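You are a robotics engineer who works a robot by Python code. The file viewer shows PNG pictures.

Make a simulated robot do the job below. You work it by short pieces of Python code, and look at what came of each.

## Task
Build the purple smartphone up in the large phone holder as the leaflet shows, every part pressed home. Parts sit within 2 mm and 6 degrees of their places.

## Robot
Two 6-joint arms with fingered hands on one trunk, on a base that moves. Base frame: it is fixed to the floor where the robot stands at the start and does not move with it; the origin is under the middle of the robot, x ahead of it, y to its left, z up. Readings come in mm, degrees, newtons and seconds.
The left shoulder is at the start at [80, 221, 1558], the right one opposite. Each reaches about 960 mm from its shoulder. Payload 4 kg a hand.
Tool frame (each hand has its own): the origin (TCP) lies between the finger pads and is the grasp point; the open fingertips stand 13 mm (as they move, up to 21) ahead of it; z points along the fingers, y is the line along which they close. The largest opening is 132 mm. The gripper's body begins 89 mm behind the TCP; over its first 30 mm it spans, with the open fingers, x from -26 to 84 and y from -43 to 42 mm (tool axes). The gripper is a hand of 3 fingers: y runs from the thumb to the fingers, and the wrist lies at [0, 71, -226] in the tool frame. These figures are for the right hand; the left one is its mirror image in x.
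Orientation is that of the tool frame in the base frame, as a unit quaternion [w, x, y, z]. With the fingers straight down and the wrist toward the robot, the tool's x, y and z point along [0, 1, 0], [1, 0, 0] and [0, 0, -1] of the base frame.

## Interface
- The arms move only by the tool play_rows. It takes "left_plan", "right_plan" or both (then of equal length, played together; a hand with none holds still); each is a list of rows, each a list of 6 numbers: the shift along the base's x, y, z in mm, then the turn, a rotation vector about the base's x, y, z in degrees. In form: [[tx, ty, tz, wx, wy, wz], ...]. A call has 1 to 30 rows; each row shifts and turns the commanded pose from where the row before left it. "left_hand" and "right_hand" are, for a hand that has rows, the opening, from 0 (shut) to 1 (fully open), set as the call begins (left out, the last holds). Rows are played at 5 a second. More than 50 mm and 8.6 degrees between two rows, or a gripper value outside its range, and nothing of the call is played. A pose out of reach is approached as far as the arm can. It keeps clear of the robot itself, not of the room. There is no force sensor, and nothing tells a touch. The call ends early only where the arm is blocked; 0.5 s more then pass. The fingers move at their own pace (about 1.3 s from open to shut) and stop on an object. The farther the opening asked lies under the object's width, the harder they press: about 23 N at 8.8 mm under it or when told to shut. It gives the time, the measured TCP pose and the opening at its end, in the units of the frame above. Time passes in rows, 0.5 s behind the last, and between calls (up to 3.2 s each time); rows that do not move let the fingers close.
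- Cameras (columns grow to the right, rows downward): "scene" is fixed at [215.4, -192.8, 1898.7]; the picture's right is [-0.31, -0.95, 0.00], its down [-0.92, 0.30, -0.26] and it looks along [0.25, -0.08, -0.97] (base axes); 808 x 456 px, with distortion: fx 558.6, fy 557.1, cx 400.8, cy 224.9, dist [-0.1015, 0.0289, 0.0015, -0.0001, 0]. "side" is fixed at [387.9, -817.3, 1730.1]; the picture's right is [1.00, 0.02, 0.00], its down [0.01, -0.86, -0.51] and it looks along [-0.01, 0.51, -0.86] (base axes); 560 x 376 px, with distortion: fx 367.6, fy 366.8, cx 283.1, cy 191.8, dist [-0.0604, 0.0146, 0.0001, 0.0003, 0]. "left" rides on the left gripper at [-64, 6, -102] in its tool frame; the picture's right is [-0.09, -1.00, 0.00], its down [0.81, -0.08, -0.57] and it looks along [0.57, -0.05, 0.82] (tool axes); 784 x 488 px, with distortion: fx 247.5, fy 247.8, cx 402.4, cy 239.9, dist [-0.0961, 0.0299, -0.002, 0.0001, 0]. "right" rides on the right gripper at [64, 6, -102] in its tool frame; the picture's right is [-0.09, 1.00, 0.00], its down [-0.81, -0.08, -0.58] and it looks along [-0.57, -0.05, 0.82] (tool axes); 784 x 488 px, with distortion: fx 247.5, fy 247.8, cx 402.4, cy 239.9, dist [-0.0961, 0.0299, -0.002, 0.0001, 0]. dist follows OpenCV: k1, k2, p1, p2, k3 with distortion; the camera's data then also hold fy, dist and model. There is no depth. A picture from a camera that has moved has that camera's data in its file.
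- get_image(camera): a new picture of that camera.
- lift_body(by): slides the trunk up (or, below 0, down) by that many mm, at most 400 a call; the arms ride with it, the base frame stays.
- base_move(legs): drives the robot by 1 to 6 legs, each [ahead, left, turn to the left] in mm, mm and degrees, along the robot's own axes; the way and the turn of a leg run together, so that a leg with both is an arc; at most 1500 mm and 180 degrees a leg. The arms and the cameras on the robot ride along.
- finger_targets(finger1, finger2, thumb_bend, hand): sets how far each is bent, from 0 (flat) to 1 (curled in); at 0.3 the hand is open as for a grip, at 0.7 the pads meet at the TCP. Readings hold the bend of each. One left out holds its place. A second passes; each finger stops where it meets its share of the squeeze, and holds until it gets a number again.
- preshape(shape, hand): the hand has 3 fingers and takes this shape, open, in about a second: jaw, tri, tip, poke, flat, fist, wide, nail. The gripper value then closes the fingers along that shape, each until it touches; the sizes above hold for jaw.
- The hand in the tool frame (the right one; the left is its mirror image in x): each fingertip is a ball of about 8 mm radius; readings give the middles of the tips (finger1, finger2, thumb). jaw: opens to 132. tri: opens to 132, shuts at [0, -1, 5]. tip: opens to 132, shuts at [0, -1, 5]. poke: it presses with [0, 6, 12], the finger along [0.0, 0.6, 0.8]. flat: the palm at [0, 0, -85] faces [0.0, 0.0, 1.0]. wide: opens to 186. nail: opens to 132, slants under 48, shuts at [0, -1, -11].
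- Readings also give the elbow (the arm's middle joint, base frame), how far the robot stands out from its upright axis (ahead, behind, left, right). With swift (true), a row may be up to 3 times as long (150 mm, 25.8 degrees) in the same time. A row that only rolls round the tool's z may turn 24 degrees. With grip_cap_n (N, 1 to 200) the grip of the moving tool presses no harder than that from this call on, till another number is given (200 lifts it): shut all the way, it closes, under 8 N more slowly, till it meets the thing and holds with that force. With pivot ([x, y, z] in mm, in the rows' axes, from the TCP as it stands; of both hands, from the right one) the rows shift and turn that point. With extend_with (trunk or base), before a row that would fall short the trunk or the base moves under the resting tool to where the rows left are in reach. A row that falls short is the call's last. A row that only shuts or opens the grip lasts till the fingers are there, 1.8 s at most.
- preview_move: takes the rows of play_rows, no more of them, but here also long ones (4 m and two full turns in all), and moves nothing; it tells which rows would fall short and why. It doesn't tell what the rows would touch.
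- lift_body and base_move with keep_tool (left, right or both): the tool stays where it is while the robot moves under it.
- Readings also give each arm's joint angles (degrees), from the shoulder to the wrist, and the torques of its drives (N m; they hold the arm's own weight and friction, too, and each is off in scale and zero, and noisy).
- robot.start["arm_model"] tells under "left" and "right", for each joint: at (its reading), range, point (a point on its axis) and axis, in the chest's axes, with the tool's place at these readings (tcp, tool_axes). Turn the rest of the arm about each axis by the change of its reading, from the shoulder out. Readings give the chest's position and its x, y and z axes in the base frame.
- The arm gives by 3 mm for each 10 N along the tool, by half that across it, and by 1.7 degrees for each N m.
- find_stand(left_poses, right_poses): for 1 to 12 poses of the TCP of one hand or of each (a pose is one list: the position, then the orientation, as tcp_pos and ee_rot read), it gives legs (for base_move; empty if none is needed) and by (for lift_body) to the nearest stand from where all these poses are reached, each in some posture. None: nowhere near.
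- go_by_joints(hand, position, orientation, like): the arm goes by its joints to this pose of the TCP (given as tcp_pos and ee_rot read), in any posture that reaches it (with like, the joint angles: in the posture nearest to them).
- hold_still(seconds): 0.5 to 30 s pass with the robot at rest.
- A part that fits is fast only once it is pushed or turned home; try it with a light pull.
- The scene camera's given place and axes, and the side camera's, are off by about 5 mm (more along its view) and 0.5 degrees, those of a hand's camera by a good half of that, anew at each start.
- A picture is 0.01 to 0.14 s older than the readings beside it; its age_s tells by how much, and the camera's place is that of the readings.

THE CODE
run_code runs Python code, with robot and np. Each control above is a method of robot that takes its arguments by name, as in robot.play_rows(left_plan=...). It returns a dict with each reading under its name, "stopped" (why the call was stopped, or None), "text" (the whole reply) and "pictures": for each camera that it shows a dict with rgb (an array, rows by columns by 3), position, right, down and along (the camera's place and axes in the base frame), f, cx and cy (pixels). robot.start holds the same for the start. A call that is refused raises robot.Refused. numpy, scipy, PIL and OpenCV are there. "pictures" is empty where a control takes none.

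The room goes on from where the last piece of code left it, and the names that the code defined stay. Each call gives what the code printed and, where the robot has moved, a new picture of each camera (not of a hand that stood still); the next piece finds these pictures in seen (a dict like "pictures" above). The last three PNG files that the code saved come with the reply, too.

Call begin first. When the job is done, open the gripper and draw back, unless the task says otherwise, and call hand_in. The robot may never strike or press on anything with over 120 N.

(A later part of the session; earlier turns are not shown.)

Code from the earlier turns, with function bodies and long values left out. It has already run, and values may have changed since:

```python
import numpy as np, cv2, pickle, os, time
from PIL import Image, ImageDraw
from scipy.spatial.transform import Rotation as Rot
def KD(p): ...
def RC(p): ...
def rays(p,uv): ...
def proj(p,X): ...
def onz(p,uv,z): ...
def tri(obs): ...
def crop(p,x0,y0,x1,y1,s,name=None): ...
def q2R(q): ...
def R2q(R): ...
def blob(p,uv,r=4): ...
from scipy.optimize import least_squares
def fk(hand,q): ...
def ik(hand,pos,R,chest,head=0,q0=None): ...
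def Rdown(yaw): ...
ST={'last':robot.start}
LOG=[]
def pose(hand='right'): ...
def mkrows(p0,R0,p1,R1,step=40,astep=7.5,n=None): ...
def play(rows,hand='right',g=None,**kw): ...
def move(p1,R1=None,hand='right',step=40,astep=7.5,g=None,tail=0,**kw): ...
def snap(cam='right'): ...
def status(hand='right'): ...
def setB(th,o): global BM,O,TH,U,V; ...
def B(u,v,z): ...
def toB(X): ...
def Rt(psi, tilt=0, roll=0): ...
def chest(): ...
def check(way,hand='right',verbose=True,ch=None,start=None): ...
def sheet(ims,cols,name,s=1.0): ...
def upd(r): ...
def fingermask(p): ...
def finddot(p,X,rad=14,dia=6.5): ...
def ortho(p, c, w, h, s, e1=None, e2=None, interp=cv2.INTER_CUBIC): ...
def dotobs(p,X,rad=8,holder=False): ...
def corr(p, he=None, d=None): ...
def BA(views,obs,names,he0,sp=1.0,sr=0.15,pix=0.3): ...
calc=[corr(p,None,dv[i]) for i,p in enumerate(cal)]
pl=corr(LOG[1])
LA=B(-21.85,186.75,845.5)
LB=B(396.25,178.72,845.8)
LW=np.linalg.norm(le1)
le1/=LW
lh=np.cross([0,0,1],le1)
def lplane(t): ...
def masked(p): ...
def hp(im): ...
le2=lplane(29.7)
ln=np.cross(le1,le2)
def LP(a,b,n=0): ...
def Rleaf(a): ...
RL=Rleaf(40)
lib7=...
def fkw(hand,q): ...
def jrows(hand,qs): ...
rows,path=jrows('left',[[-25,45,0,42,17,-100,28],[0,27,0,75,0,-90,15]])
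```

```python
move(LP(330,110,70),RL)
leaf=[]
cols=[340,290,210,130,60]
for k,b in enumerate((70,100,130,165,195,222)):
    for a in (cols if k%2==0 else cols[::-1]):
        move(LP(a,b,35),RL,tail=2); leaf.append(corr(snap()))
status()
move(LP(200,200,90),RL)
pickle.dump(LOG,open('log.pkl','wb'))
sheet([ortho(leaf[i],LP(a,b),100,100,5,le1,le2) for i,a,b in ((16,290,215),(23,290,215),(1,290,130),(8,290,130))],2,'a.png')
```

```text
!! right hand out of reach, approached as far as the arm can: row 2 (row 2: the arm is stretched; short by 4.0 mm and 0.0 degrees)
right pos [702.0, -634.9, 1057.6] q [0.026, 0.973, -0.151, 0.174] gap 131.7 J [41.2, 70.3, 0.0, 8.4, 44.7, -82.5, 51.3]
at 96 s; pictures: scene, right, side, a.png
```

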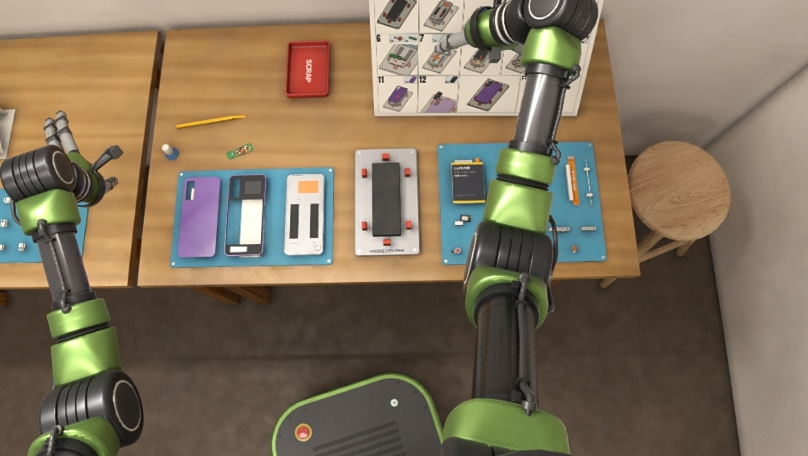

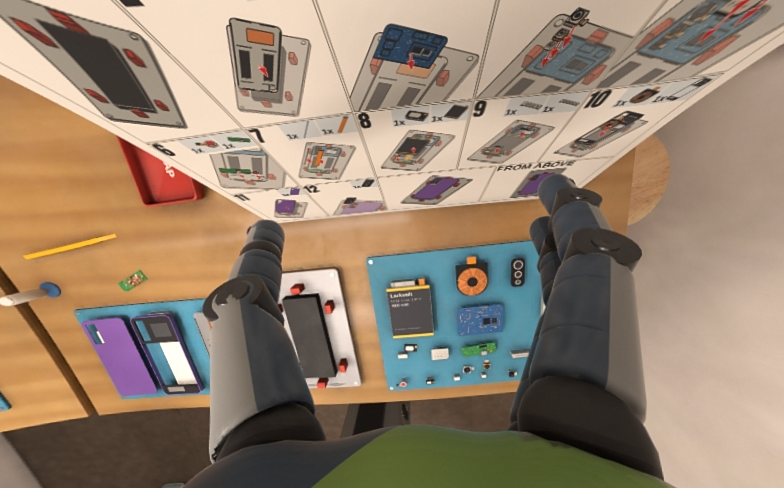

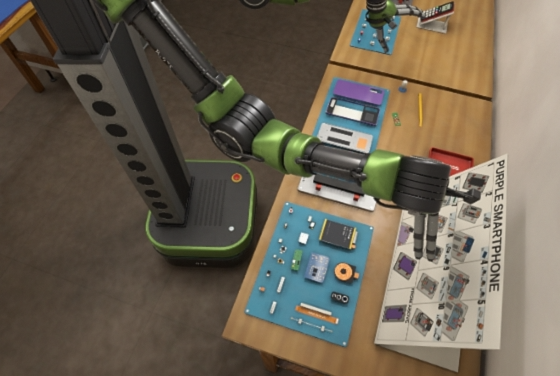

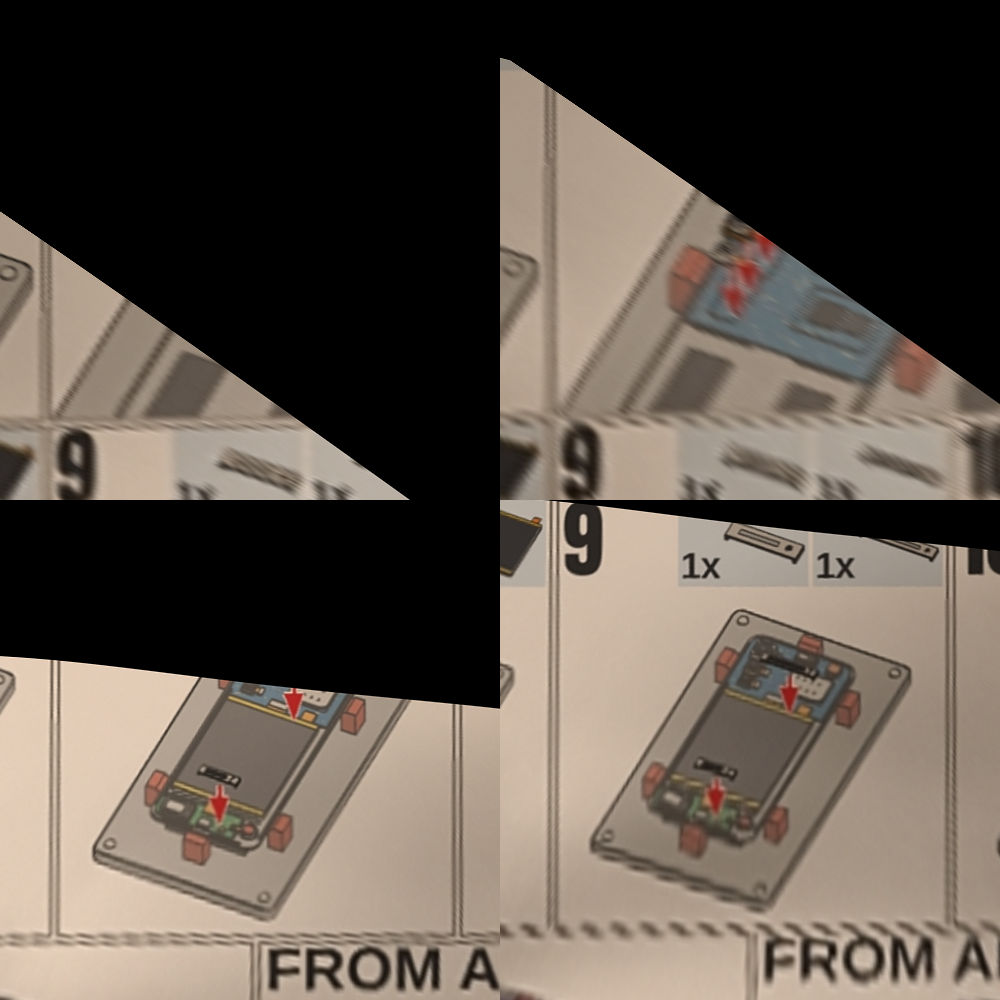

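```python
def planeview(p,c,w,h,s,e1,e2):
    W,H=int(round(w*s)),int(round(h*s))
    a=(np.arange(W)-(W-1)/2)/s; b=-(np.arange(H)-(H-1)/2)/s
    X=c+a[None,:,None]*e1+b[:,None,None]*e2
    uv=proj(p,X).astype(np.float32); cc=(X-p['position'])@RC(p).T
    ok=(cc[...,2]>5)&(np.hypot(cc[...,0],cc[...,1])<2.4*cc[...,2])&(uv[...,0]>2)&(uv[...,0]<781)&(uv[...,1]>2)&(uv[...,1]<485)
    uv2=uv.copy(); uv2[~ok]=-100
    im=cv2.remap(p['rgb'],uv2[...,0],uv2[...,1],cv2.INTER_LANCZOS4,borderValue=0).astype(np.float32)
    fm=cv2.remap(fingermask(p).astype(np.uint8),uv2[...,0],uv2[...,1],cv2.INTER_NEAREST,borderValue=1)>0
    ok&=~fm
    J=np.stack([np.gradient(uv,axis=1),np.gradient(uv,axis=0)],-1)*s
    F=(J**2).sum((-1,-2)); det=np.abs(J[...,0,0]*J[...,1,1]-J[...,0,1]*J[...,1,0])
    smin=np.sqrt(np.maximum((F-np.sqrt(np.maximum(F*F-4*det*det,0)))/2,0))
    return im,(smin*ok).astype(np.float32)
def mosaic(views,c,w,h,s,e1,e2,pw=8,keep=7,align=True):
    sc=[]
    for p in views:
        im,r=planeview(p,c,w,h,1,e1,e2); sc.append(r)
    sc=np.array(sc); wts=sc**pw; wts/=wts.sum(0)+1e-9; order=np.argsort(-wts.sum((1,2)))[:keep]
    order=[i for i in order if wts[i].mean()>0.01]
    acc=None
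    for i in order:
        im,r=planeview(views[i],c,w,h,s,e1,e2)
        if acc is not None:
            ref=acc/(wa[...,None]+1e-9); m=cv2.erode(((wa>0)&(r>0.8)).astype(np.uint8),np.ones((25,25)))
            if m.sum()>5000:
                if align:
                    f=lambda x:cv2.GaussianBlur(x.mean(2),(0,0),s*0.4)-cv2.GaussianBlur(x.mean(2),(0,0),s*1.5)
                    A,Bm=f(ref)*m,f(im)*m
                    sh,_=cv2.phaseCorrelate(A.astype(np.float32),Bm.astype(np.float32))
                    Wm=np.array([[1,0,sh[0]],[0,1,sh[1]]],np.float32)
                    if np.hypot(*sh)>4*s: Wm[:,2]=0
                    try:
                        cc_,Wm=cv2.findTransformECC(A.astype(np.float32),f(im).astype(np.float32),Wm,cv2.MOTION_AFFINE,(3,60,1e-5),m,1)
                    except cv2.error: pass
                    im=cv2.warpAffine(im,Wm,im.shape[1::-1],flags=cv2.INTER_CUBIC|cv2.WARP_INVERSE_MAP); r=cv2.warpAffine(r,Wm,im.shape[1::-1],flags=cv2.INTER_NEAREST|cv2.WARP_INVERSE_MAP)
                mm=(m>0)&(r>0); im=im*(ref[mm].mean(0)/im[mm].mean(0))
        edge=np.clip((cv2.distanceTransform(np.pad((r>0).astype(np.uint8),60,mode='edge'),cv2.DIST_L2,3)[60:-60,60:-60]-3)/(2*s),0,1)
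        wv=(r**pw*edge).astype(np.float32)
        if acc is None: acc=im*wv[...,None]; wa=wv
        else: acc+=im*wv[...,None]; wa=wa+wv
    return acc/(wa[...,None]+1e-9)
def norm8(im,top=245):
    wv=np.percentile(im.reshape(-1,3),95,axis=0); return np.clip(im/wv*top,0,255).astype(np.uint8)
CELL={}
for k in range(1,11):
    a=8+80.5*((k-1)%5)+40; b=226 if k<=5 else 139
    CELL[k]=norm8(mosaic(leaf,LP(a,b),86,92,10,le1,le2))
    Image.fromarray(CELL[k]).save(f'/tmp/cell{k}.png')
sheet([CELL[2],CELL[3]],2,'a.png',0.9); sheet([CELL[4],CELL[5]],2,'b.png',0.9); sheet([CELL[6],CELL[7]],2,'c.png',0.9)
```

```text
code21:13: RuntimeWarning: overflow encountered in square
  F=(J**2).sum((-1,-2)); det=np.abs(J[...,0,0]*J[...,1,1]-J[...,0,1]*J[...,1,0])
code21:13: RuntimeWarning: overflow encountered in multiply
  F=(J**2).sum((-1,-2)); det=np.abs(J[...,0,0]*J[...,1,1]-J[...,0,1]*J[...,1,0])
code21:13: RuntimeWarning: invalid value encountered in subtract
  F=(J**2).sum((-1,-2)); det=np.abs(J[...,0,0]*J[...,1,1]-J[...,0,1]*J[...,1,0])
code21:14: RuntimeWarning: overflow encountered in multiply
  smin=np.sqrt(np.maximum((F-np.sqrt(np.maximum(F*F-4*det*det,0)))/2,0))
code21:14: RuntimeWarning: invalid value encountered in subtract
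  smin=np.sqrt(np.maximum((F-np.sqrt(np.maximum(F*F-4*det*det,0)))/2,0))
numpy/_core/_methods.py:51: RuntimeWarning: overflow encountered in reduce
  return umr_sum(a, axis, dtype, out, keepdims, initial, where)
Traceback (most recent call last):
  File "code21", line 49, in <module>
    CELL[k]=norm8(mosaic(leaf,LP(a,b),86,92,10,le1,le2))
                  ~~~~~~^^^^^^^^^^^^^^^^^^^^^^^^^^^^^^^
  File "code21", line 43, in mosaic
    return acc/(wa[...,None]+1e-9)
                ^^
UnboundLocalError: cannot access local variable 'wa' where it is not associated with a value
at 96 s; pictures: none, as the robot has not moved
```

```python
def planeview(p,c,w,h,s,e1,e2):
    W,H=int(round(w*s)),int(round(h*s))
    a=(np.arange(W)-(W-1)/2)/s; b=-(np.arange(H)-(H-1)/2)/s
    X=c+a[None,:,None]*e1+b[:,None,None]*e2
    uv=np.clip(proj(p,X),-3000,3000).astype(np.float32); cc=(X-p['position'])@RC(p).T
    ok=(cc[...,2]>5)&(np.hypot(cc[...,0],cc[...,1])<2.4*cc[...,2])&(uv[...,0]>2)&(uv[...,0]<781)&(uv[...,1]>2)&(uv[...,1]<485)
    uv2=uv.copy(); uv2[~ok]=-100
    im=cv2.remap(p['rgb'],uv2[...,0],uv2[...,1],cv2.INTER_LANCZOS4,borderValue=0).astype(np.float32)
    fmk=p['mask'] if 'mask' in p else fingermask(p)
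    fm=cv2.remap(fmk.astype(np.uint8),uv2[...,0],uv2[...,1],cv2.INTER_NEAREST,borderValue=1)>0
    ok&=~fm
    J=np.stack([np.gradient(uv,axis=1),np.gradient(uv,axis=0)],-1).astype(float)*s
    F=(J**2).sum((-1,-2)); det=np.abs(J[...,0,0]*J[...,1,1]-J[...,0,1]*J[...,1,0])
    smin=np.sqrt(np.maximum((F-np.sqrt(np.maximum(F*F-4*det*det,0)))/2,0))
    return im,np.where(ok,np.minimum(smin,8),0).astype(np.float32)
CELL={}
for k in range(1,11):
    a=8+80.5*((k-1)%5)+40; b=226 if k<=5 else 139
    CELL[k]=norm8(mosaic(leaf,LP(a,b),86,92,10,le1,le2))
    Image.fromarray(CELL[k]).save(f'/tmp/cell{k}.png')
sheet([CELL[2],CELL[3]],2,'a.png',0.9); sheet([CELL[4],CELL[5]],2,'b.png',0.9); sheet([CELL[6],CELL[7]],2,'c.png',0.9)
```

```text
at 96 s; pictures: a.png, b.png, c.png
```

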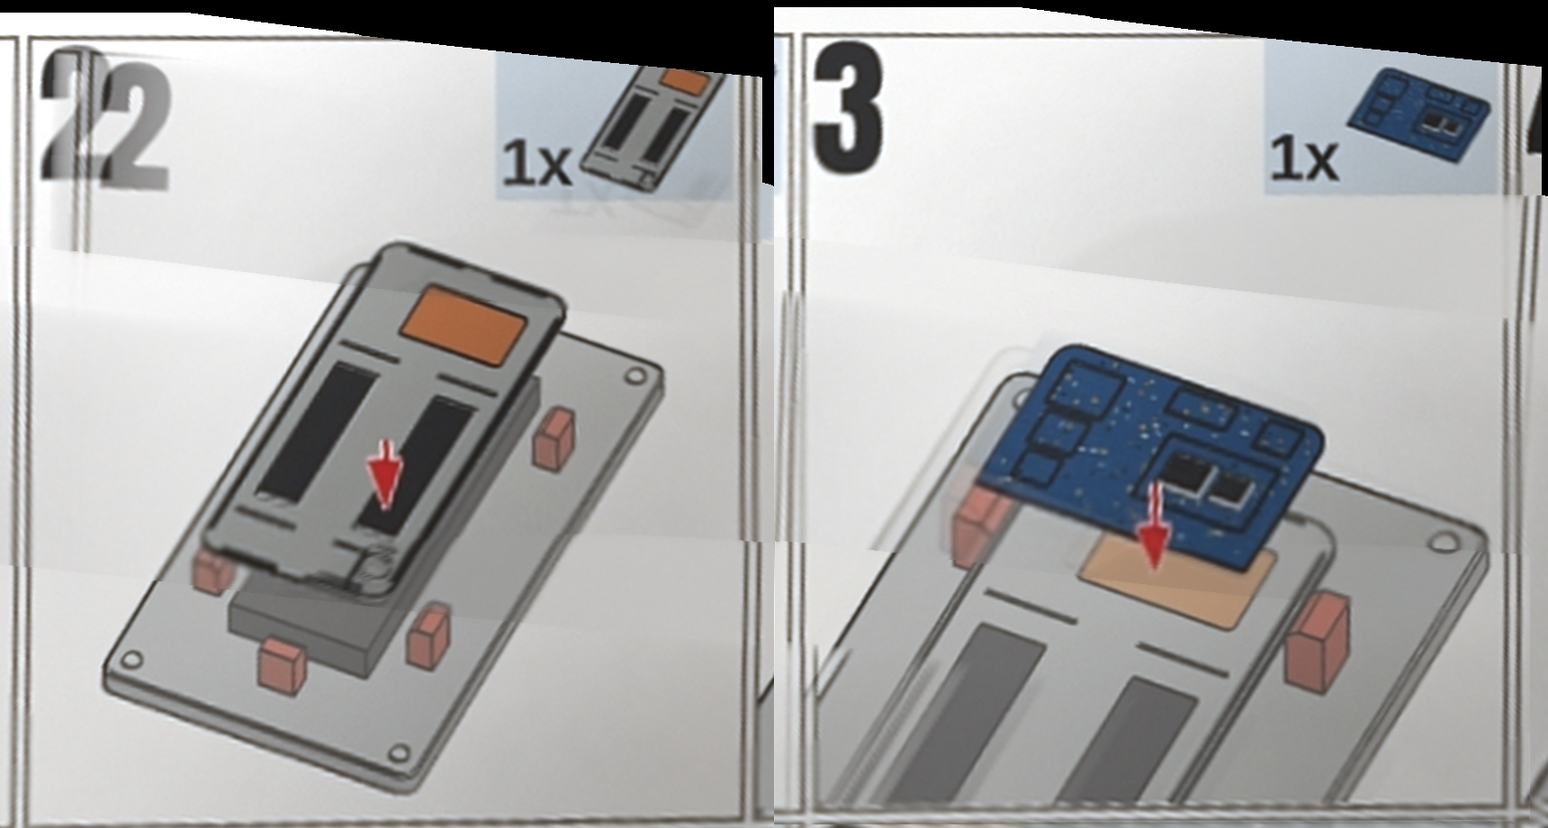

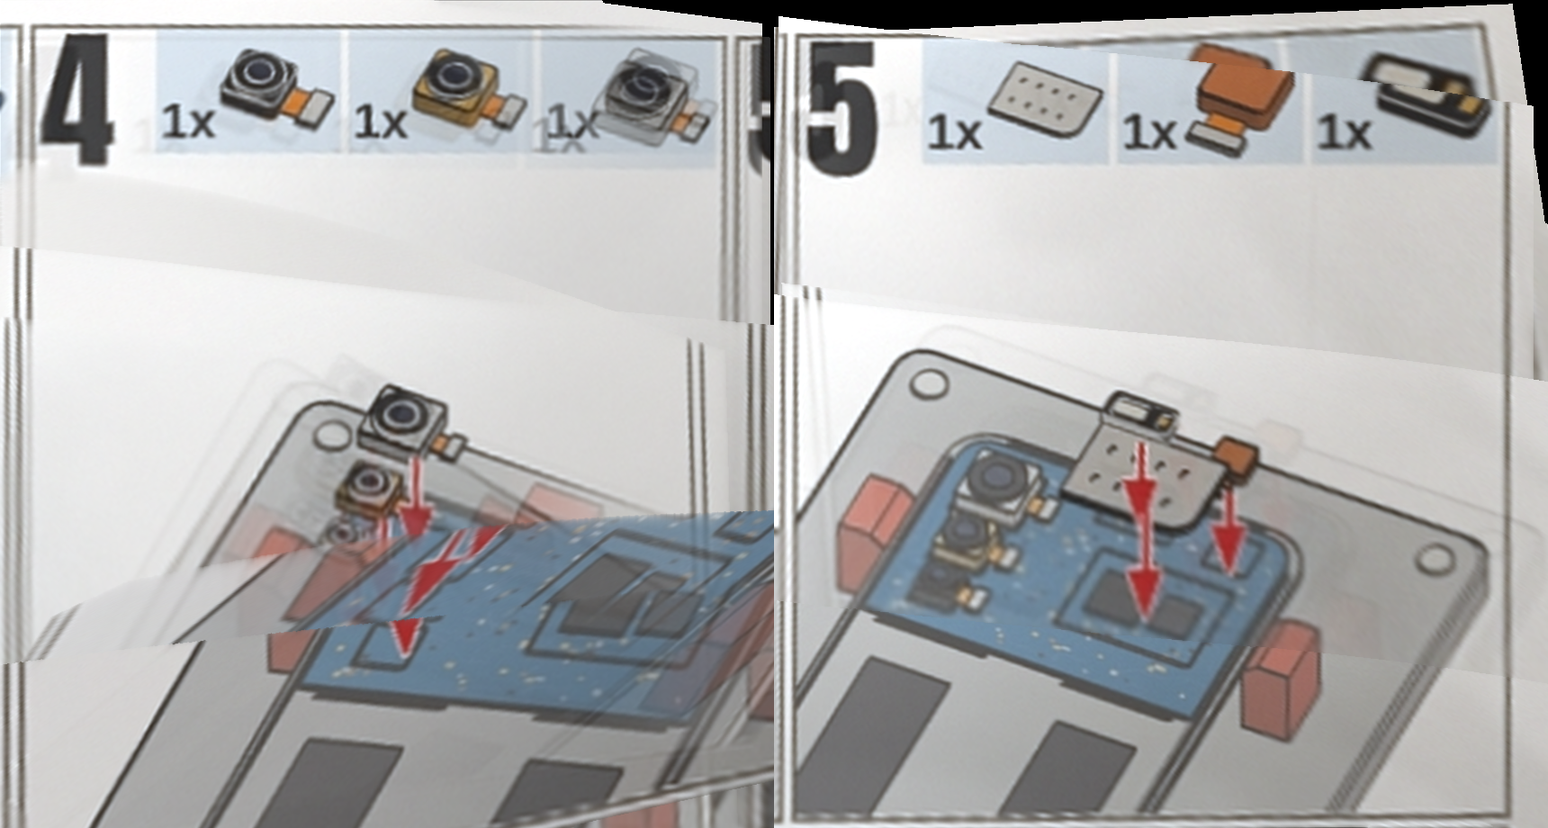

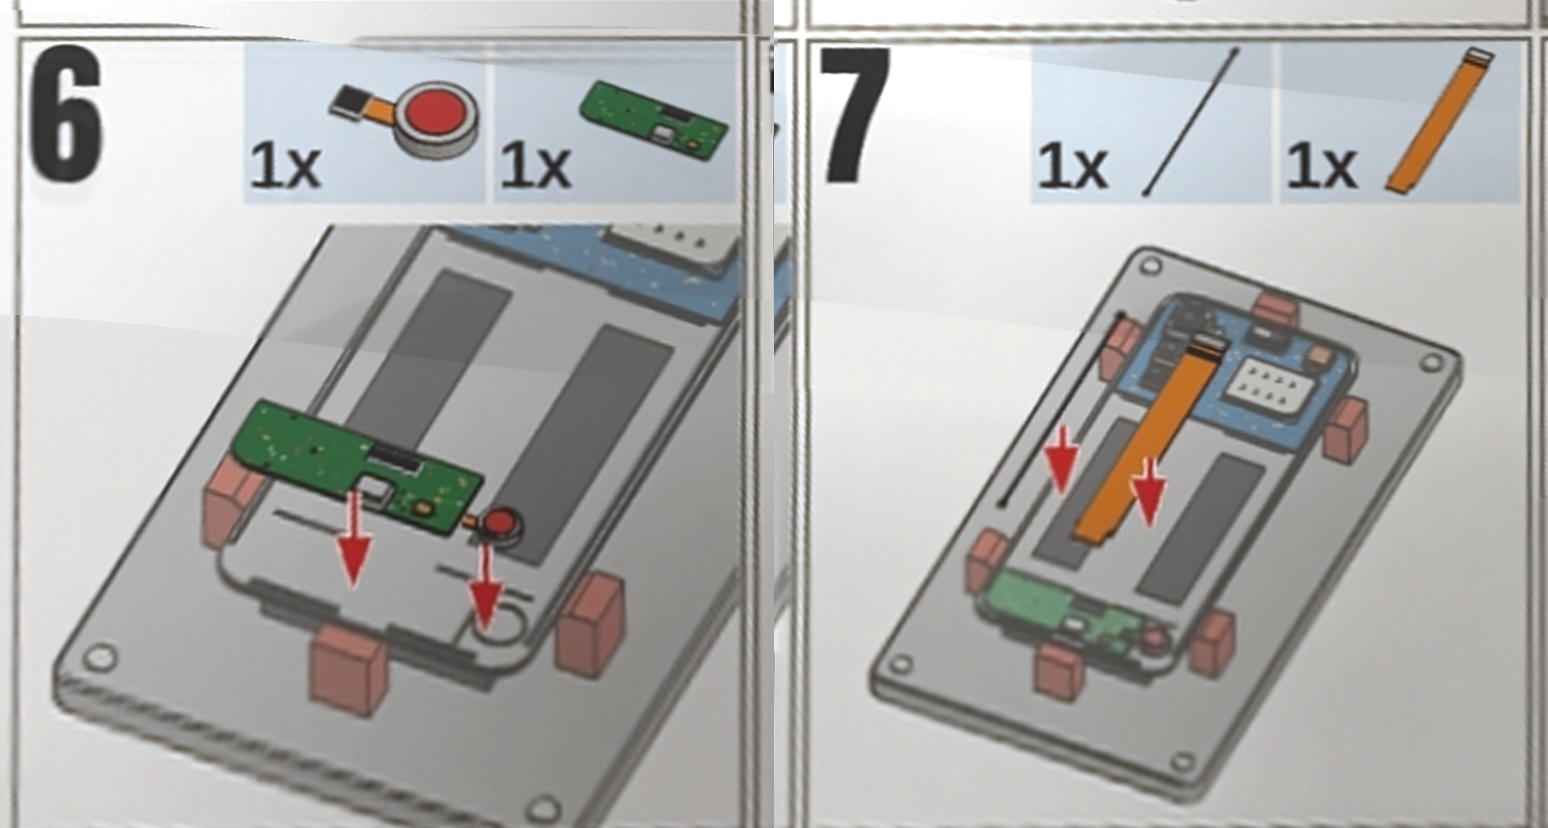

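```python
from scipy.sparse import lil_matrix
def bp(im,s): 
    g=im.mean(2).astype(np.float32); return cv2.GaussianBlur(g,(0,0),s*0.3)
def subpix(R):
    j,i=np.unravel_index(R.argmax(),R.shape)
    if i in(0,R.shape[1]-1) or j in(0,R.shape[0]-1): return None
    dx=(R[j,i-1]-R[j,i+1])/(2*(R[j,i-1]-2*R[j,i]+R[j,i+1])); dy=(R[j-1,i]-R[j+1,i])/(2*(R[j-1,i]-2*R[j,i]+R[j+1,i]))
    return i+dx,j+dy,R[j,i]
lv=list(leaf)+[pl]; ld=np.zeros((len(lv),6)); s=4; Wd,Hd=430,300; lp=np.zeros(3)
LA0,le10,le20,ln0=LA.copy(),le1.copy(),le2.copy(),ln.copy()
def setplane(lp):
    global LA,le1,le2,ln
    Rr_=Rot.from_rotvec(np.radians(lp[1])*le10+np.radians(lp[2])*le20).as_matrix()
    le1,le2,ln=Rr_@le10,Rr_@le20,Rr_@ln0; LA=LA0+ln0*lp[0]
for it in range(2):
    cen=LP(LW/2,150)
    PV=[planeview(corr(p,None,ld[i]),cen,Wd,Hd,s,le1,le2) for i,p in enumerate(lv)]
    G_=[bp(a,s) for a,r in PV]; hw=20; sr=24 if it==0 else 8
    RS=np.array([cv2.erode(r,np.ones((2*hw+1,2*hw+1))) for a,r in PV]); best=RS.argmax(0)
    feats=[]
    for i in range(len(lv)):
        m=((best==i)&(RS[i]>1.0)).astype(np.uint8); m[:60]=0;m[-60:]=0;m[:,:60]=0;m[:,-60:]=0
        c=cv2.goodFeaturesToTrack(G_[i],25,0.08,22,mask=m,blockSize=15)
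        if c is not None: feats+=[(i,int(x),int(y)) for x,y in c[:,0]]
    obs=[];F=[]
    def ab(x,y): return np.array([LW/2+(x-(Wd*s-1)/2)/s,150-(y-(Hd*s-1)/2)/s])
    for (i,x,y) in feats:
        T=G_[i][y-hw:y+hw+1,x-hw:x+hw+1]
        if T.std()<8: continue
        o=[(i,ab(x,y))]
        for j in range(len(lv)):
            if j==i or RS[j][y,x]<0.9: continue
            r=subpix(cv2.matchTemplate(G_[j][y-hw-sr:y+hw+sr+1,x-hw-sr:x+hw+sr+1],T,cv2.TM_CCOEFF_NORMED))
            if r and r[2]>0.88: o.append((j,ab(x+r[0]-sr,y+r[1]-sr)))
        if len(o)>1:
            for j,a_ in o: obs.append((j,len(F),proj(corr(lv[j],None,ld[j]),LP(*a_))))
            F.append(np.mean([a_ for j,a_ in o],0))
    obs.sort(key=lambda t:t[0]); oi=np.array([o[0] for o in obs]); oj=np.array([o[1] for o in obs]); ouv=np.array([o[2] for o in obs]); nv=len(lv); F=np.array(F)
    def f(x):
        setplane(x[:3]); d=x[3:3+6*nv].reshape(nv,6); Fx=x[3+6*nv:].reshape(-1,2); X=LA+Fx[:,:1]*le1+Fx[:,1:]*le2; r=np.zeros((len(obs),2))
        for i in range(nv):
            m=oi==i
            if m.any(): r[m]=proj(corr(lv[i],None,d[i]),X[oj[m]])-ouv[m]
        return np.r_[r.ravel()/0.25,(d/np.array([.8]*3+[.12]*3)).ravel()]
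    Sp=lil_matrix((2*len(obs)+6*nv,3+6*nv+2*len(F)),dtype=int)
    for k in range(len(obs)):
        Sp[2*k:2*k+2,:3]=1; Sp[2*k:2*k+2,3+6*oi[k]:9+6*oi[k]]=1; Sp[2*k:2*k+2,3+6*nv+2*oj[k]:5+6*nv+2*oj[k]]=1
    for k in range(6*nv): Sp[2*len(obs)+k,3+k]=1
    so=least_squares(f,np.r_[lp,ld.ravel(),F.ravel()],jac_sparsity=Sp,loss='soft_l1',x_scale='jac',max_nfev=30)
    lp=so.x[:3]; ld=so.x[3:3+6*nv].reshape(nv,6); setplane(lp)
    print(len(F),len(obs),lp,np.median(np.abs(so.fun[:2*len(obs)]))*.25,ld.std(0))
leafc=[corr(p,None,ld[i]) for i,p in enumerate(lv)]
for k in range(1,11):
    a=8+80.5*((k-1)%5)+40; b=226 if k<=5 else 139
    CELL[k]=norm8(mosaic(leafc,LP(a,b),86,92,10,le1,le2,align=False,pw=10))
sheet([CELL[4],CELL[8]],2,'a.png',0.9); sheet([CELL[9],CELL[10]],2,'b.png',0.9)
```

```text
440 2174 [ 0.09 -0.01 -0.01] 0.07474161461004769 [0.69 0.66 0.5  0.15 0.18 0.08]
439 2164 [ 1.78 -0.22  0.17] 0.026483165528532027 [0.72 0.75 0.58 0.05 0.05 0.05]
at 96 s; pictures: a.png, b.png
```

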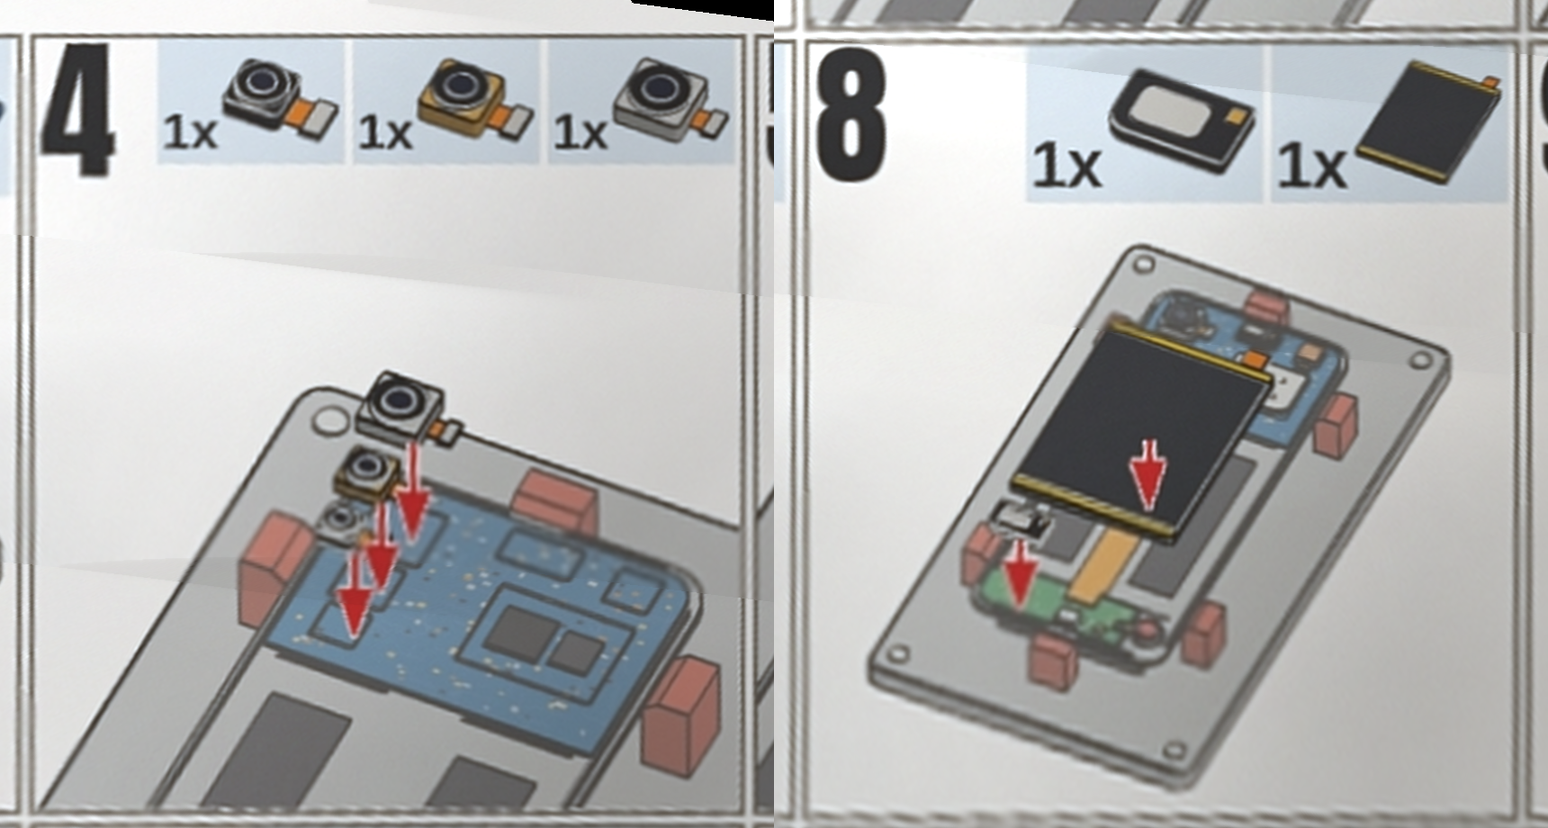

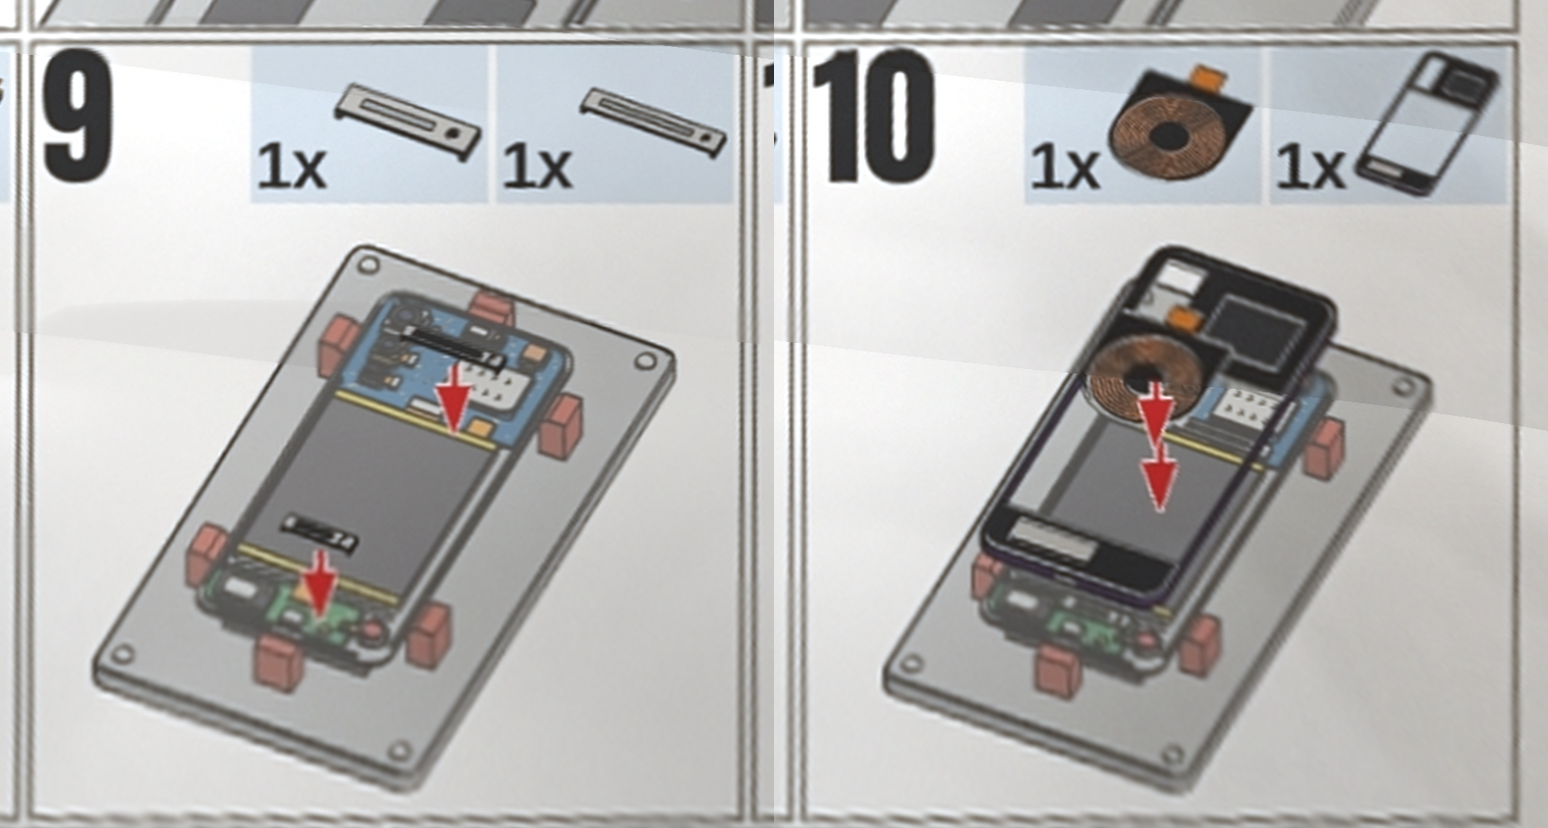

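```python
pickle.dump(dict(CELL=CELL,leafc=leafc,LA=LA,le1=le1,le2=le2,ln=ln),open('leaf.pkl','wb'))
move(B(180,60,1000),RL); move(B(180,0,920),RL)
upd(robot.lift_body(by=90)); 
move(B(180,0,940),Rt(-90)); status()
ims=[]
for sh in ('nail','tip'):
    r=upd(robot.preshape(shape=sh,hand='right')); print(sh,r['right_fingertips'],r['right_bend'],r['right_finger_gap'])
    for g in (0.6,0.36,0.2,0.1,0.0):
        r=play([[0]*6]*6,g=g); print('  ',g,r['right_finger_gap'],r['right_fingertips'],r['right_bend'])
        p=snap()
        if g in (0.36,0.1,0.0): ims.append(crop(p,290,130,530,330,2))
sheet(ims,3,'a.png')
```

```text
right pos [493.1, -427.2, 939.9] q [0.002, 0.989, -0.151, -0.001] gap 131.7 J [35.1, 14.8, 0.0, 75.1, 38.4, -101.1, 76.1]
nail [[12.0, 74.3, 4.2], [-12.7, 74.0, 5.2], [0.0, -74.1, 4.4]] [0.3, 0.3, 0.3] 131.7
   0.6 79.5 [[12.0, 46.9, 5.1], [-12.4, 47.7, 5.3], [0.0, -47.8, 4.1]] [0.46, 0.46, 0.46]
   0.36 48.1 [[12.0, 32.1, -10.7], [-11.9, 32.4, -10.8], [-0.5, -33.4, -12.2]] [0.59, 0.59, 0.48]
   0.2 27.1 [[12.1, 21.4, -10.8], [-11.9, 20.2, -11.5], [0.3, -23.8, -11.3]] [0.68, 0.68, 0.48]
   0.1 13.0 [[12.6, 14.3, -10.5], [-12.0, 15.1, -11.5], [0.0, -15.9, -12.0]] [0.71, 0.71, 0.52]
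   0.0 0.0 [[12.3, 2.8, -11.3], [-12.0, 3.3, -10.4], [0.2, -2.7, -12.9]] [0.77, 0.77, 0.63]
tip [[12.1, 70.8, 6.3], [-12.0, 70.9, 6.7], [-0.4, -69.6, 5.0]] [0.32, 0.32, 0.31] 129.3
   0.6 78.4 [[12.3, 46.9, 4.6], [-12.1, 47.0, 5.0], [0.2, -47.8, 4.2]] [0.46, 0.46, 0.46]
   0.36 47.3 [[12.1, 31.7, 5.1], [-12.8, 32.2, 4.7], [-1.1, -32.7, 3.4]] [0.56, 0.56, 0.56]
   0.2 25.8 [[11.7, 20.7, 5.0], [-11.3, 20.8, 5.1], [0.0, -22.5, 4.9]] [0.62, 0.62, 0.62]
   0.1 13.3 [[12.4, 14.5, 5.1], [-11.8, 14.4, 5.2], [0.1, -16.5, 4.0]] [0.66, 0.66, 0.66]
   0.0 0.0 [[12.2, 0.5, 4.8], [-11.4, 1.7, 3.7], [-0.4, -2.0, 1.1]] [0.73, 0.73, 0.73]
at 126 s; pictures: scene, right, left, side, a.png
```

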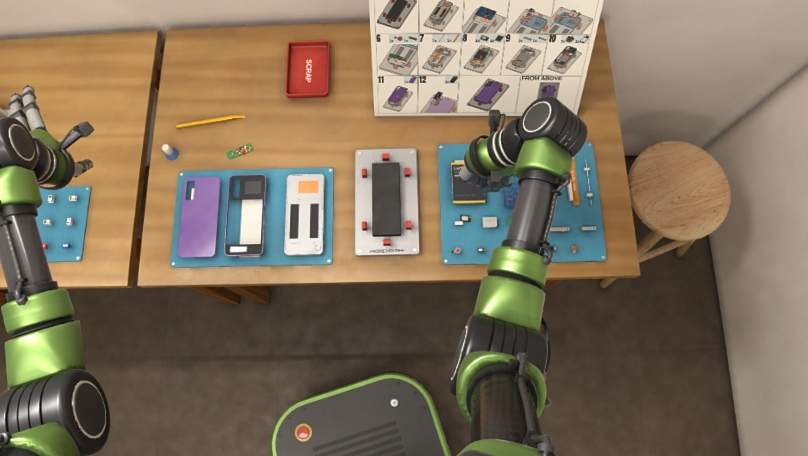

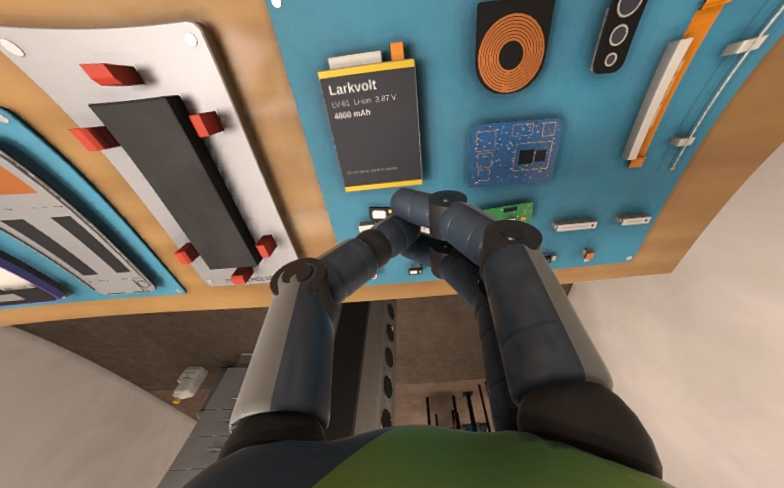

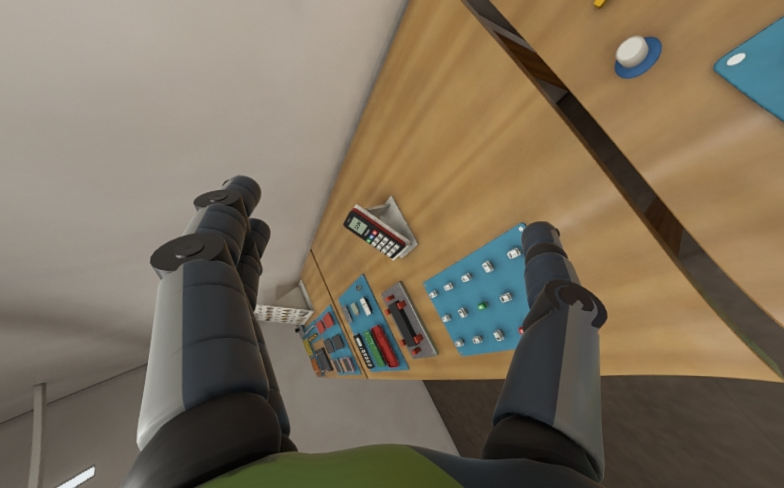

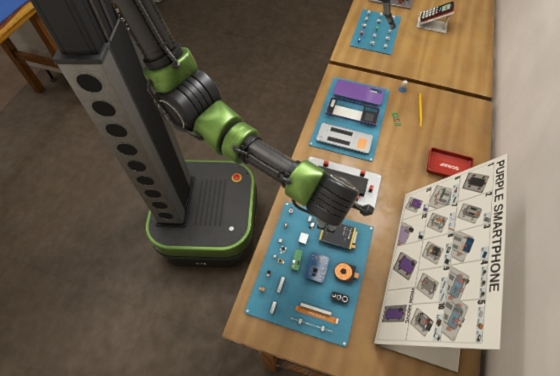

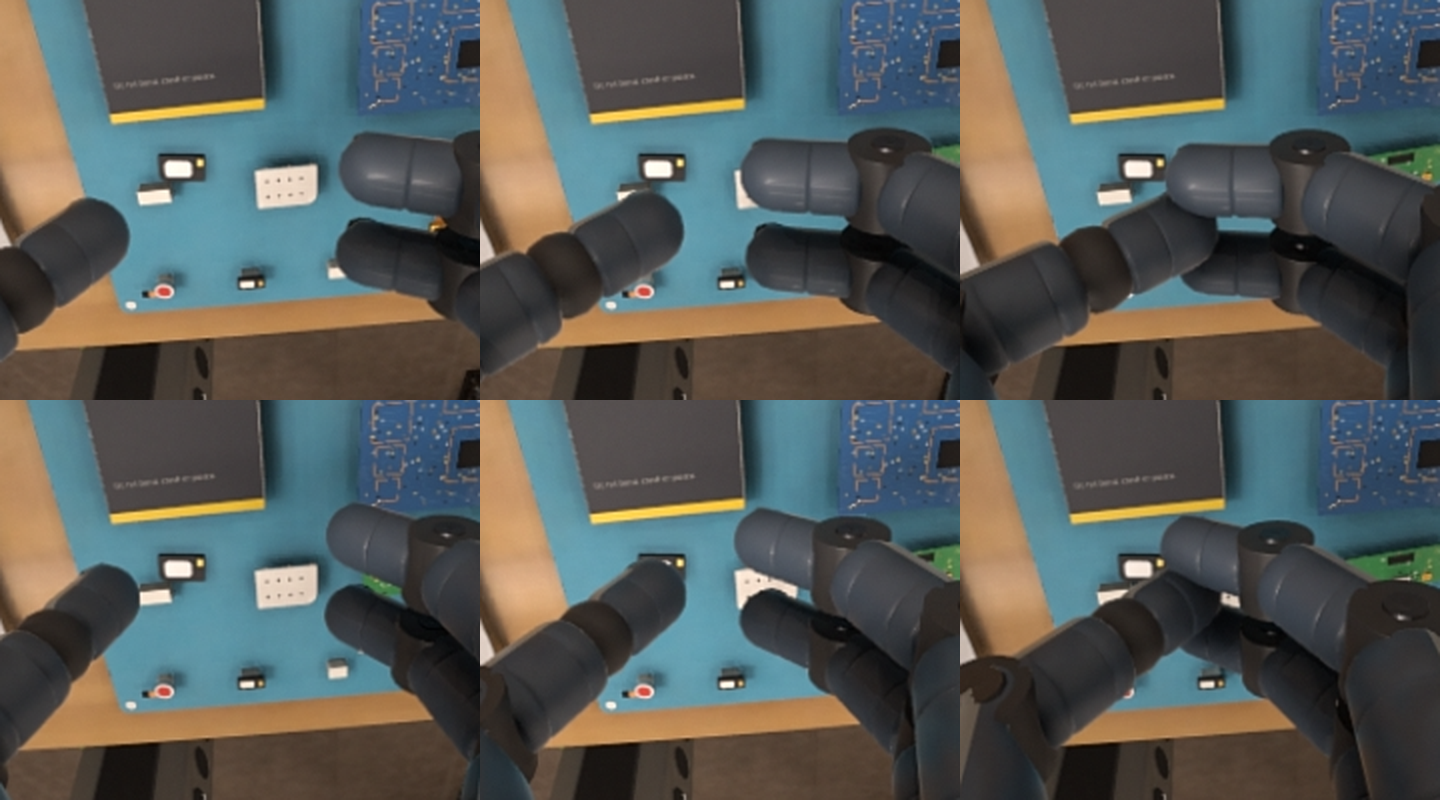

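```python
def rel_pose(ang,dist=70):
    # right tool pose in left tool frame; ang=0: side view along +x_R ; 90: from the front (tips)
    d=np.array([0.26,0,0.966]); tgt=np.array([-64,6,-102.])+d*dist
    z=np.array([0.966,0,-0.26]); x=d; R=np.array([x,np.cross(z,x),z]).T
    R=R@Rot.from_euler('y',-ang,degrees=True).as_matrix()
    return tgt-R@np.array([0,0,-8.]),R
for ang in (0,45,80): print(ang,rel_pose(ang))
rng=np.random.default_rng(0); c,h=chest(); best=[]
qL=np.array(ST['last']['left_joint angles']); qR=np.array(ST['last']['right_joint angles'])
t0=time.time()
while time.time()-t0<60:
    q=np.array([rng.uniform(-60,0),rng.uniform(0,50),0,rng.uniform(40,110),rng.uniform(-70,70),rng.uniform(-100,-20),rng.uniform(-120,120)])
    pL,RL_=fkw('left',q)
    if not(1000<pL[2]<1250 and 400<pL[0]<620 and -200<pL[1]<100): continue
    mg=[];qs=[];q0=qR
    for ang in (0,45,80):
        pr,Rr_=rel_pose(ang); qq,e,m=ik('right',pL+RL_@pr,RL_@Rr_,c,h,q0); q0=qq
        mg.append(m if e<1 else -99); qs.append(qq)
        if mg[-1]<0: break
    if min(mg)>0: best.append((min(mg),q,pL,RL_,qs))
best.sort(key=lambda t:-t[0]); print(len(best))
for b in best[:6]: print(round(b[0]),np.round(b[1]),np.round(b[2]),'zL',b[3][:,2],'xL',b[3][:,0],[np.round(x) for x in b[4]])
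```

```text
0 (array([-38.07,   6.  , -36.46]), array([[ 0.26,  0.  ,  0.97],
       [ 0.  , -1.  ,  0.  ],
       [ 0.97,  0.  , -0.26]]))
45 (array([-41.81,   6.  , -41.32]), array([[ 0.87,  0.  ,  0.5 ],
       [ 0.  , -1.  ,  0.  ],
       [ 0.5 ,  0.  , -0.87]]))
80 (array([-46.51,   6.  , -42.35]), array([[ 1.  ,  0.  , -0.09],
       [ 0.  , -1.  ,  0.  ],
       [-0.09,  0.  , -1.  ]]))
24
29 [ -5.  17.   0.  86.  63. -98. -72.] [ 548.  -57. 1229.] zL [-0.05 -0.98  0.2 ] xL [ 0.99 -0.08 -0.11] [array([-36., -20.,   0., 117.,  35.,  28., 128.]), array([ -2., -13.,   0., 114., 115., -53.,  84.]), array([  4.,   6.,   0.,  92., 118., -86., 107.])]
23 [-19.  36.   0.  40.  59. -91. -72.] [ 561. -185. 1114.] zL [-0.12 -0.99  0.08] xL [ 0.86 -0.14 -0.5 ] [array([-12., -23.,   0., 118.,  49.,   8., 133.]), array([ 18., -11.,   0., 101., 111., -60., 104.]), array([ 20.,  10.,   0.,  68., 122., -92., 113.])]
19 [-19.  32.   0.  63.  65. -95. -70.] [ 560. -191. 1234.] zL [-0.18 -0.96  0.23] xL [ 0.93 -0.24 -0.27] [array([-15., -24.,   0., 128.,  50.,  10., 118.]), array([ 18., -11.,   0., 119., 103., -58., 106.]), array([ 21.,   7.,   0.,  94., 116., -87., 121.])]
17 [-16.  23.   0.  52.  69. -87. -49.] [ 568. -153. 1077.] zL [ 0.24 -0.97  0.07] xL [ 0.63  0.1  -0.77] [array([ -1., -14.,   0., 119.,  45., -35., 144.]), array([ 17.,   2.,   0.,  91.,  93., -73., 132.]), array([ 15.,  22.,   0.,  47., 113., -98., 129.])]
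15 [-12.  15.   0.  84.  70. -91. -29.] [ 584. -107. 1203.] zL [ 0.35 -0.93  0.11] xL [ 0.66  0.16 -0.73] [array([ -5.,  -6.,   0., 131.,  35., -50., 157.]), array([ 11.,   8.,   0., 105.,  88., -74., 148.]), array([  9.,  21.,   0.,  72., 113., -91., 147.])]
14 [-10.  10.   0. 102.  57. -93. -32.] [ 563.  -77. 1241.] zL [ 0.36 -0.93  0.06] xL [ 0.83  0.29 -0.47] [array([ -7., -17.,   0., 133.,  65., -29., 128.]), array([  9.,   2.,   0., 108., 106., -72., 129.]), array([  6.,  19.,   0.,  76., 124., -95., 135.])]
at 126 s; pictures: none, as the robot has not moved
```

```python
def body(hand,q):
    c,h=chest(); H=Rot.from_euler('z',h,degrees=True).as_matrix(); p,R,pts=fk(hand,q); p=H@p+c; R=H@R; pts=[H@x+c for x in pts]
    sx=1 if hand=='right' else -1; T=lambda *a:p+R@np.array(a)
    segs=[(pts[1],pts[3],70),(pts[3],pts[5],55),(pts[5],T(0,0,-150),55),(T(0,0,-150),T(0,0,-110),45),(T(0,0,-140),T(64*sx,6,-105),22),(T(0,35,-85),T(0,75,0),24),(T(0,-35,-85),T(0,-75,0),14)]
    out=[]
    for a,b,r in segs:
        for t in np.linspace(0,1,6): out.append(np.r_[a+(b-a)*t,r])
    return np.array(out)
def clear_env(bd):
    b=toB(bd[:,:3]); r=bd[:,3]
    table=np.where((b[:,1]>-160-r),b[:,2]-r-845,999).min()
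    rel=bd[:,:3]-LA; a=rel@le1; bb=rel@le2; n=rel@ln
    dl=np.sqrt(np.maximum(0,np.maximum(-a,a-LW))**2+np.maximum(0,np.maximum(-bb,bb-302))**2+n**2)-r
    return table,dl.min()
def clear_arms(qL,qR):
    a=body('left',qL); b=body('right',qR)
    return (np.linalg.norm(a[:,None,:3]-b[None,:,:3],axis=2)-a[:,None,3]-b[None,:,3]).min()
def jcheck(hand,q0,q1,qo):
    o=[]
    for t in np.linspace(0,1,15):
        q=np.array(q0)+(np.array(q1)-np.array(q0))*t
        o.append(clear_env(body(hand,q))+(clear_arms(q,qo) if hand=='left' else clear_arms(qo,q),))
    return np.round(np.min(o,0))
_,qLt,pLt,RLt,qRs=best[3]
pr,Rr_=rel_pose(45,200); qpre,e,m=ik('right',pLt+RLt@pr,RLt@Rr_,c,h,qRs[1]); print(qpre,e,m)
qmid=ik('right',B(180,-40,1040),Rt(-110,0,-25),c,h,qR); print(qmid)
print(jcheck('right',qR,qmid[0],qL),jcheck('right',qmid[0],qpre,qL)); print(jcheck('left',qL,qLt,qpre))
print(jrows('left',[qLt])[1].round())
```

```text
[ 28.42  17.68   0.    67.77  94.07 -84.69 124.91] 1.6593721685759995e-12 30.312256788521026
(array([  23.85,    8.32,    0.  ,  101.47,   15.24, -105.95,  107.76]), np.float64(5.087353597374119e-12), np.float64(9.047484481598943))
[ 75. 181. 302.] [129. 178. 302.]
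[119. 253.  47.]
[[-507.   66. 1068.]
 [-470.   71. 1055.]
 [-433.   73. 1045.]
 [-396.   73. 1037.]
 [-360.   71. 1031.]
 [-326.   67. 1028.]
 [-292.   61. 1027.]
 [-261.   55. 1028.]
 [-231.   47. 1032.]
 [-204.   39. 1037.]
 [-179.   30. 1043.]
 [-157.   21. 1050.]
 [-137.   12. 1059.]
 [-120.    3. 1068.]
 [-105.   -6. 1077.]]
at 126 s; pictures: none, as the robot has not moved
```

```python
upd(robot.preshape(shape='nail',hand='right')); play([[0]*6]*5,g=0.1)
play(jrows('right',[qmid[0],qpre])[0]); play(jrows('left',[qLt])[0],'left'); status(); status('left')
pL,RL_=pose('left'); nv_=[]
for ang,dist in ((45,120),(45,65),(80,65),(40,65),(0,65)):
    pr,Rr_=rel_pose(ang,dist); move(pL+RL_@pr,RL_@Rr_,tail=2,step=30)
    p=snap('left'); p['rp']=pose('right'); p['rtips']=np.array(ST['last']['right_fingertips']); nv_.append(p); print(p['rtips'].tolist(), (pose()[0]-pL)@RL_)
sheet([crop(nv_[i],250,30,550,290,2.6) for i in (1,2,3,4)],2,'a.png')
```

```text
right pos [588.4, -236.6, 1088.5] q [-0.5, 0.763, -0.371, -0.176] gap 13.2 J [28.5, 17.8, 0.0, 67.0, 94.6, -85.0, 124.1]
left pos [570.4, -155.4, 1074.4] q [0.691, 0.578, 0.367, -0.23] gap 132.0 J [-16.3, 23.4, 0.0, 52.1, 69.1, -86.6, -48.5]
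[[12.0, 15.3, -11.2], [-12.3, 15.7, -11.3], [0.5, -15.3, -12.1]] [-29.35   6.58   7.19]
[[12.0, 15.3, -11.2], [-12.3, 15.7, -11.3], [0.5, -15.3, -12.1]] [-42.84   6.34 -44.54]
[[12.0, 15.3, -11.2], [-12.3, 15.7, -11.3], [0.5, -15.3, -12.1]] [-48.38   4.94 -49.5 ]
[[12.0, 15.3, -11.2], [-12.3, 15.7, -11.3], [0.5, -15.3, -12.1]] [-42.96   7.38 -45.34]
[[12.0, 15.3, -11.2], [-12.3, 15.7, -11.3], [0.5, -15.3, -12.1]] [-37.87   5.71 -40.53]
at 147 s; pictures: scene, right, left, side, a.png
```

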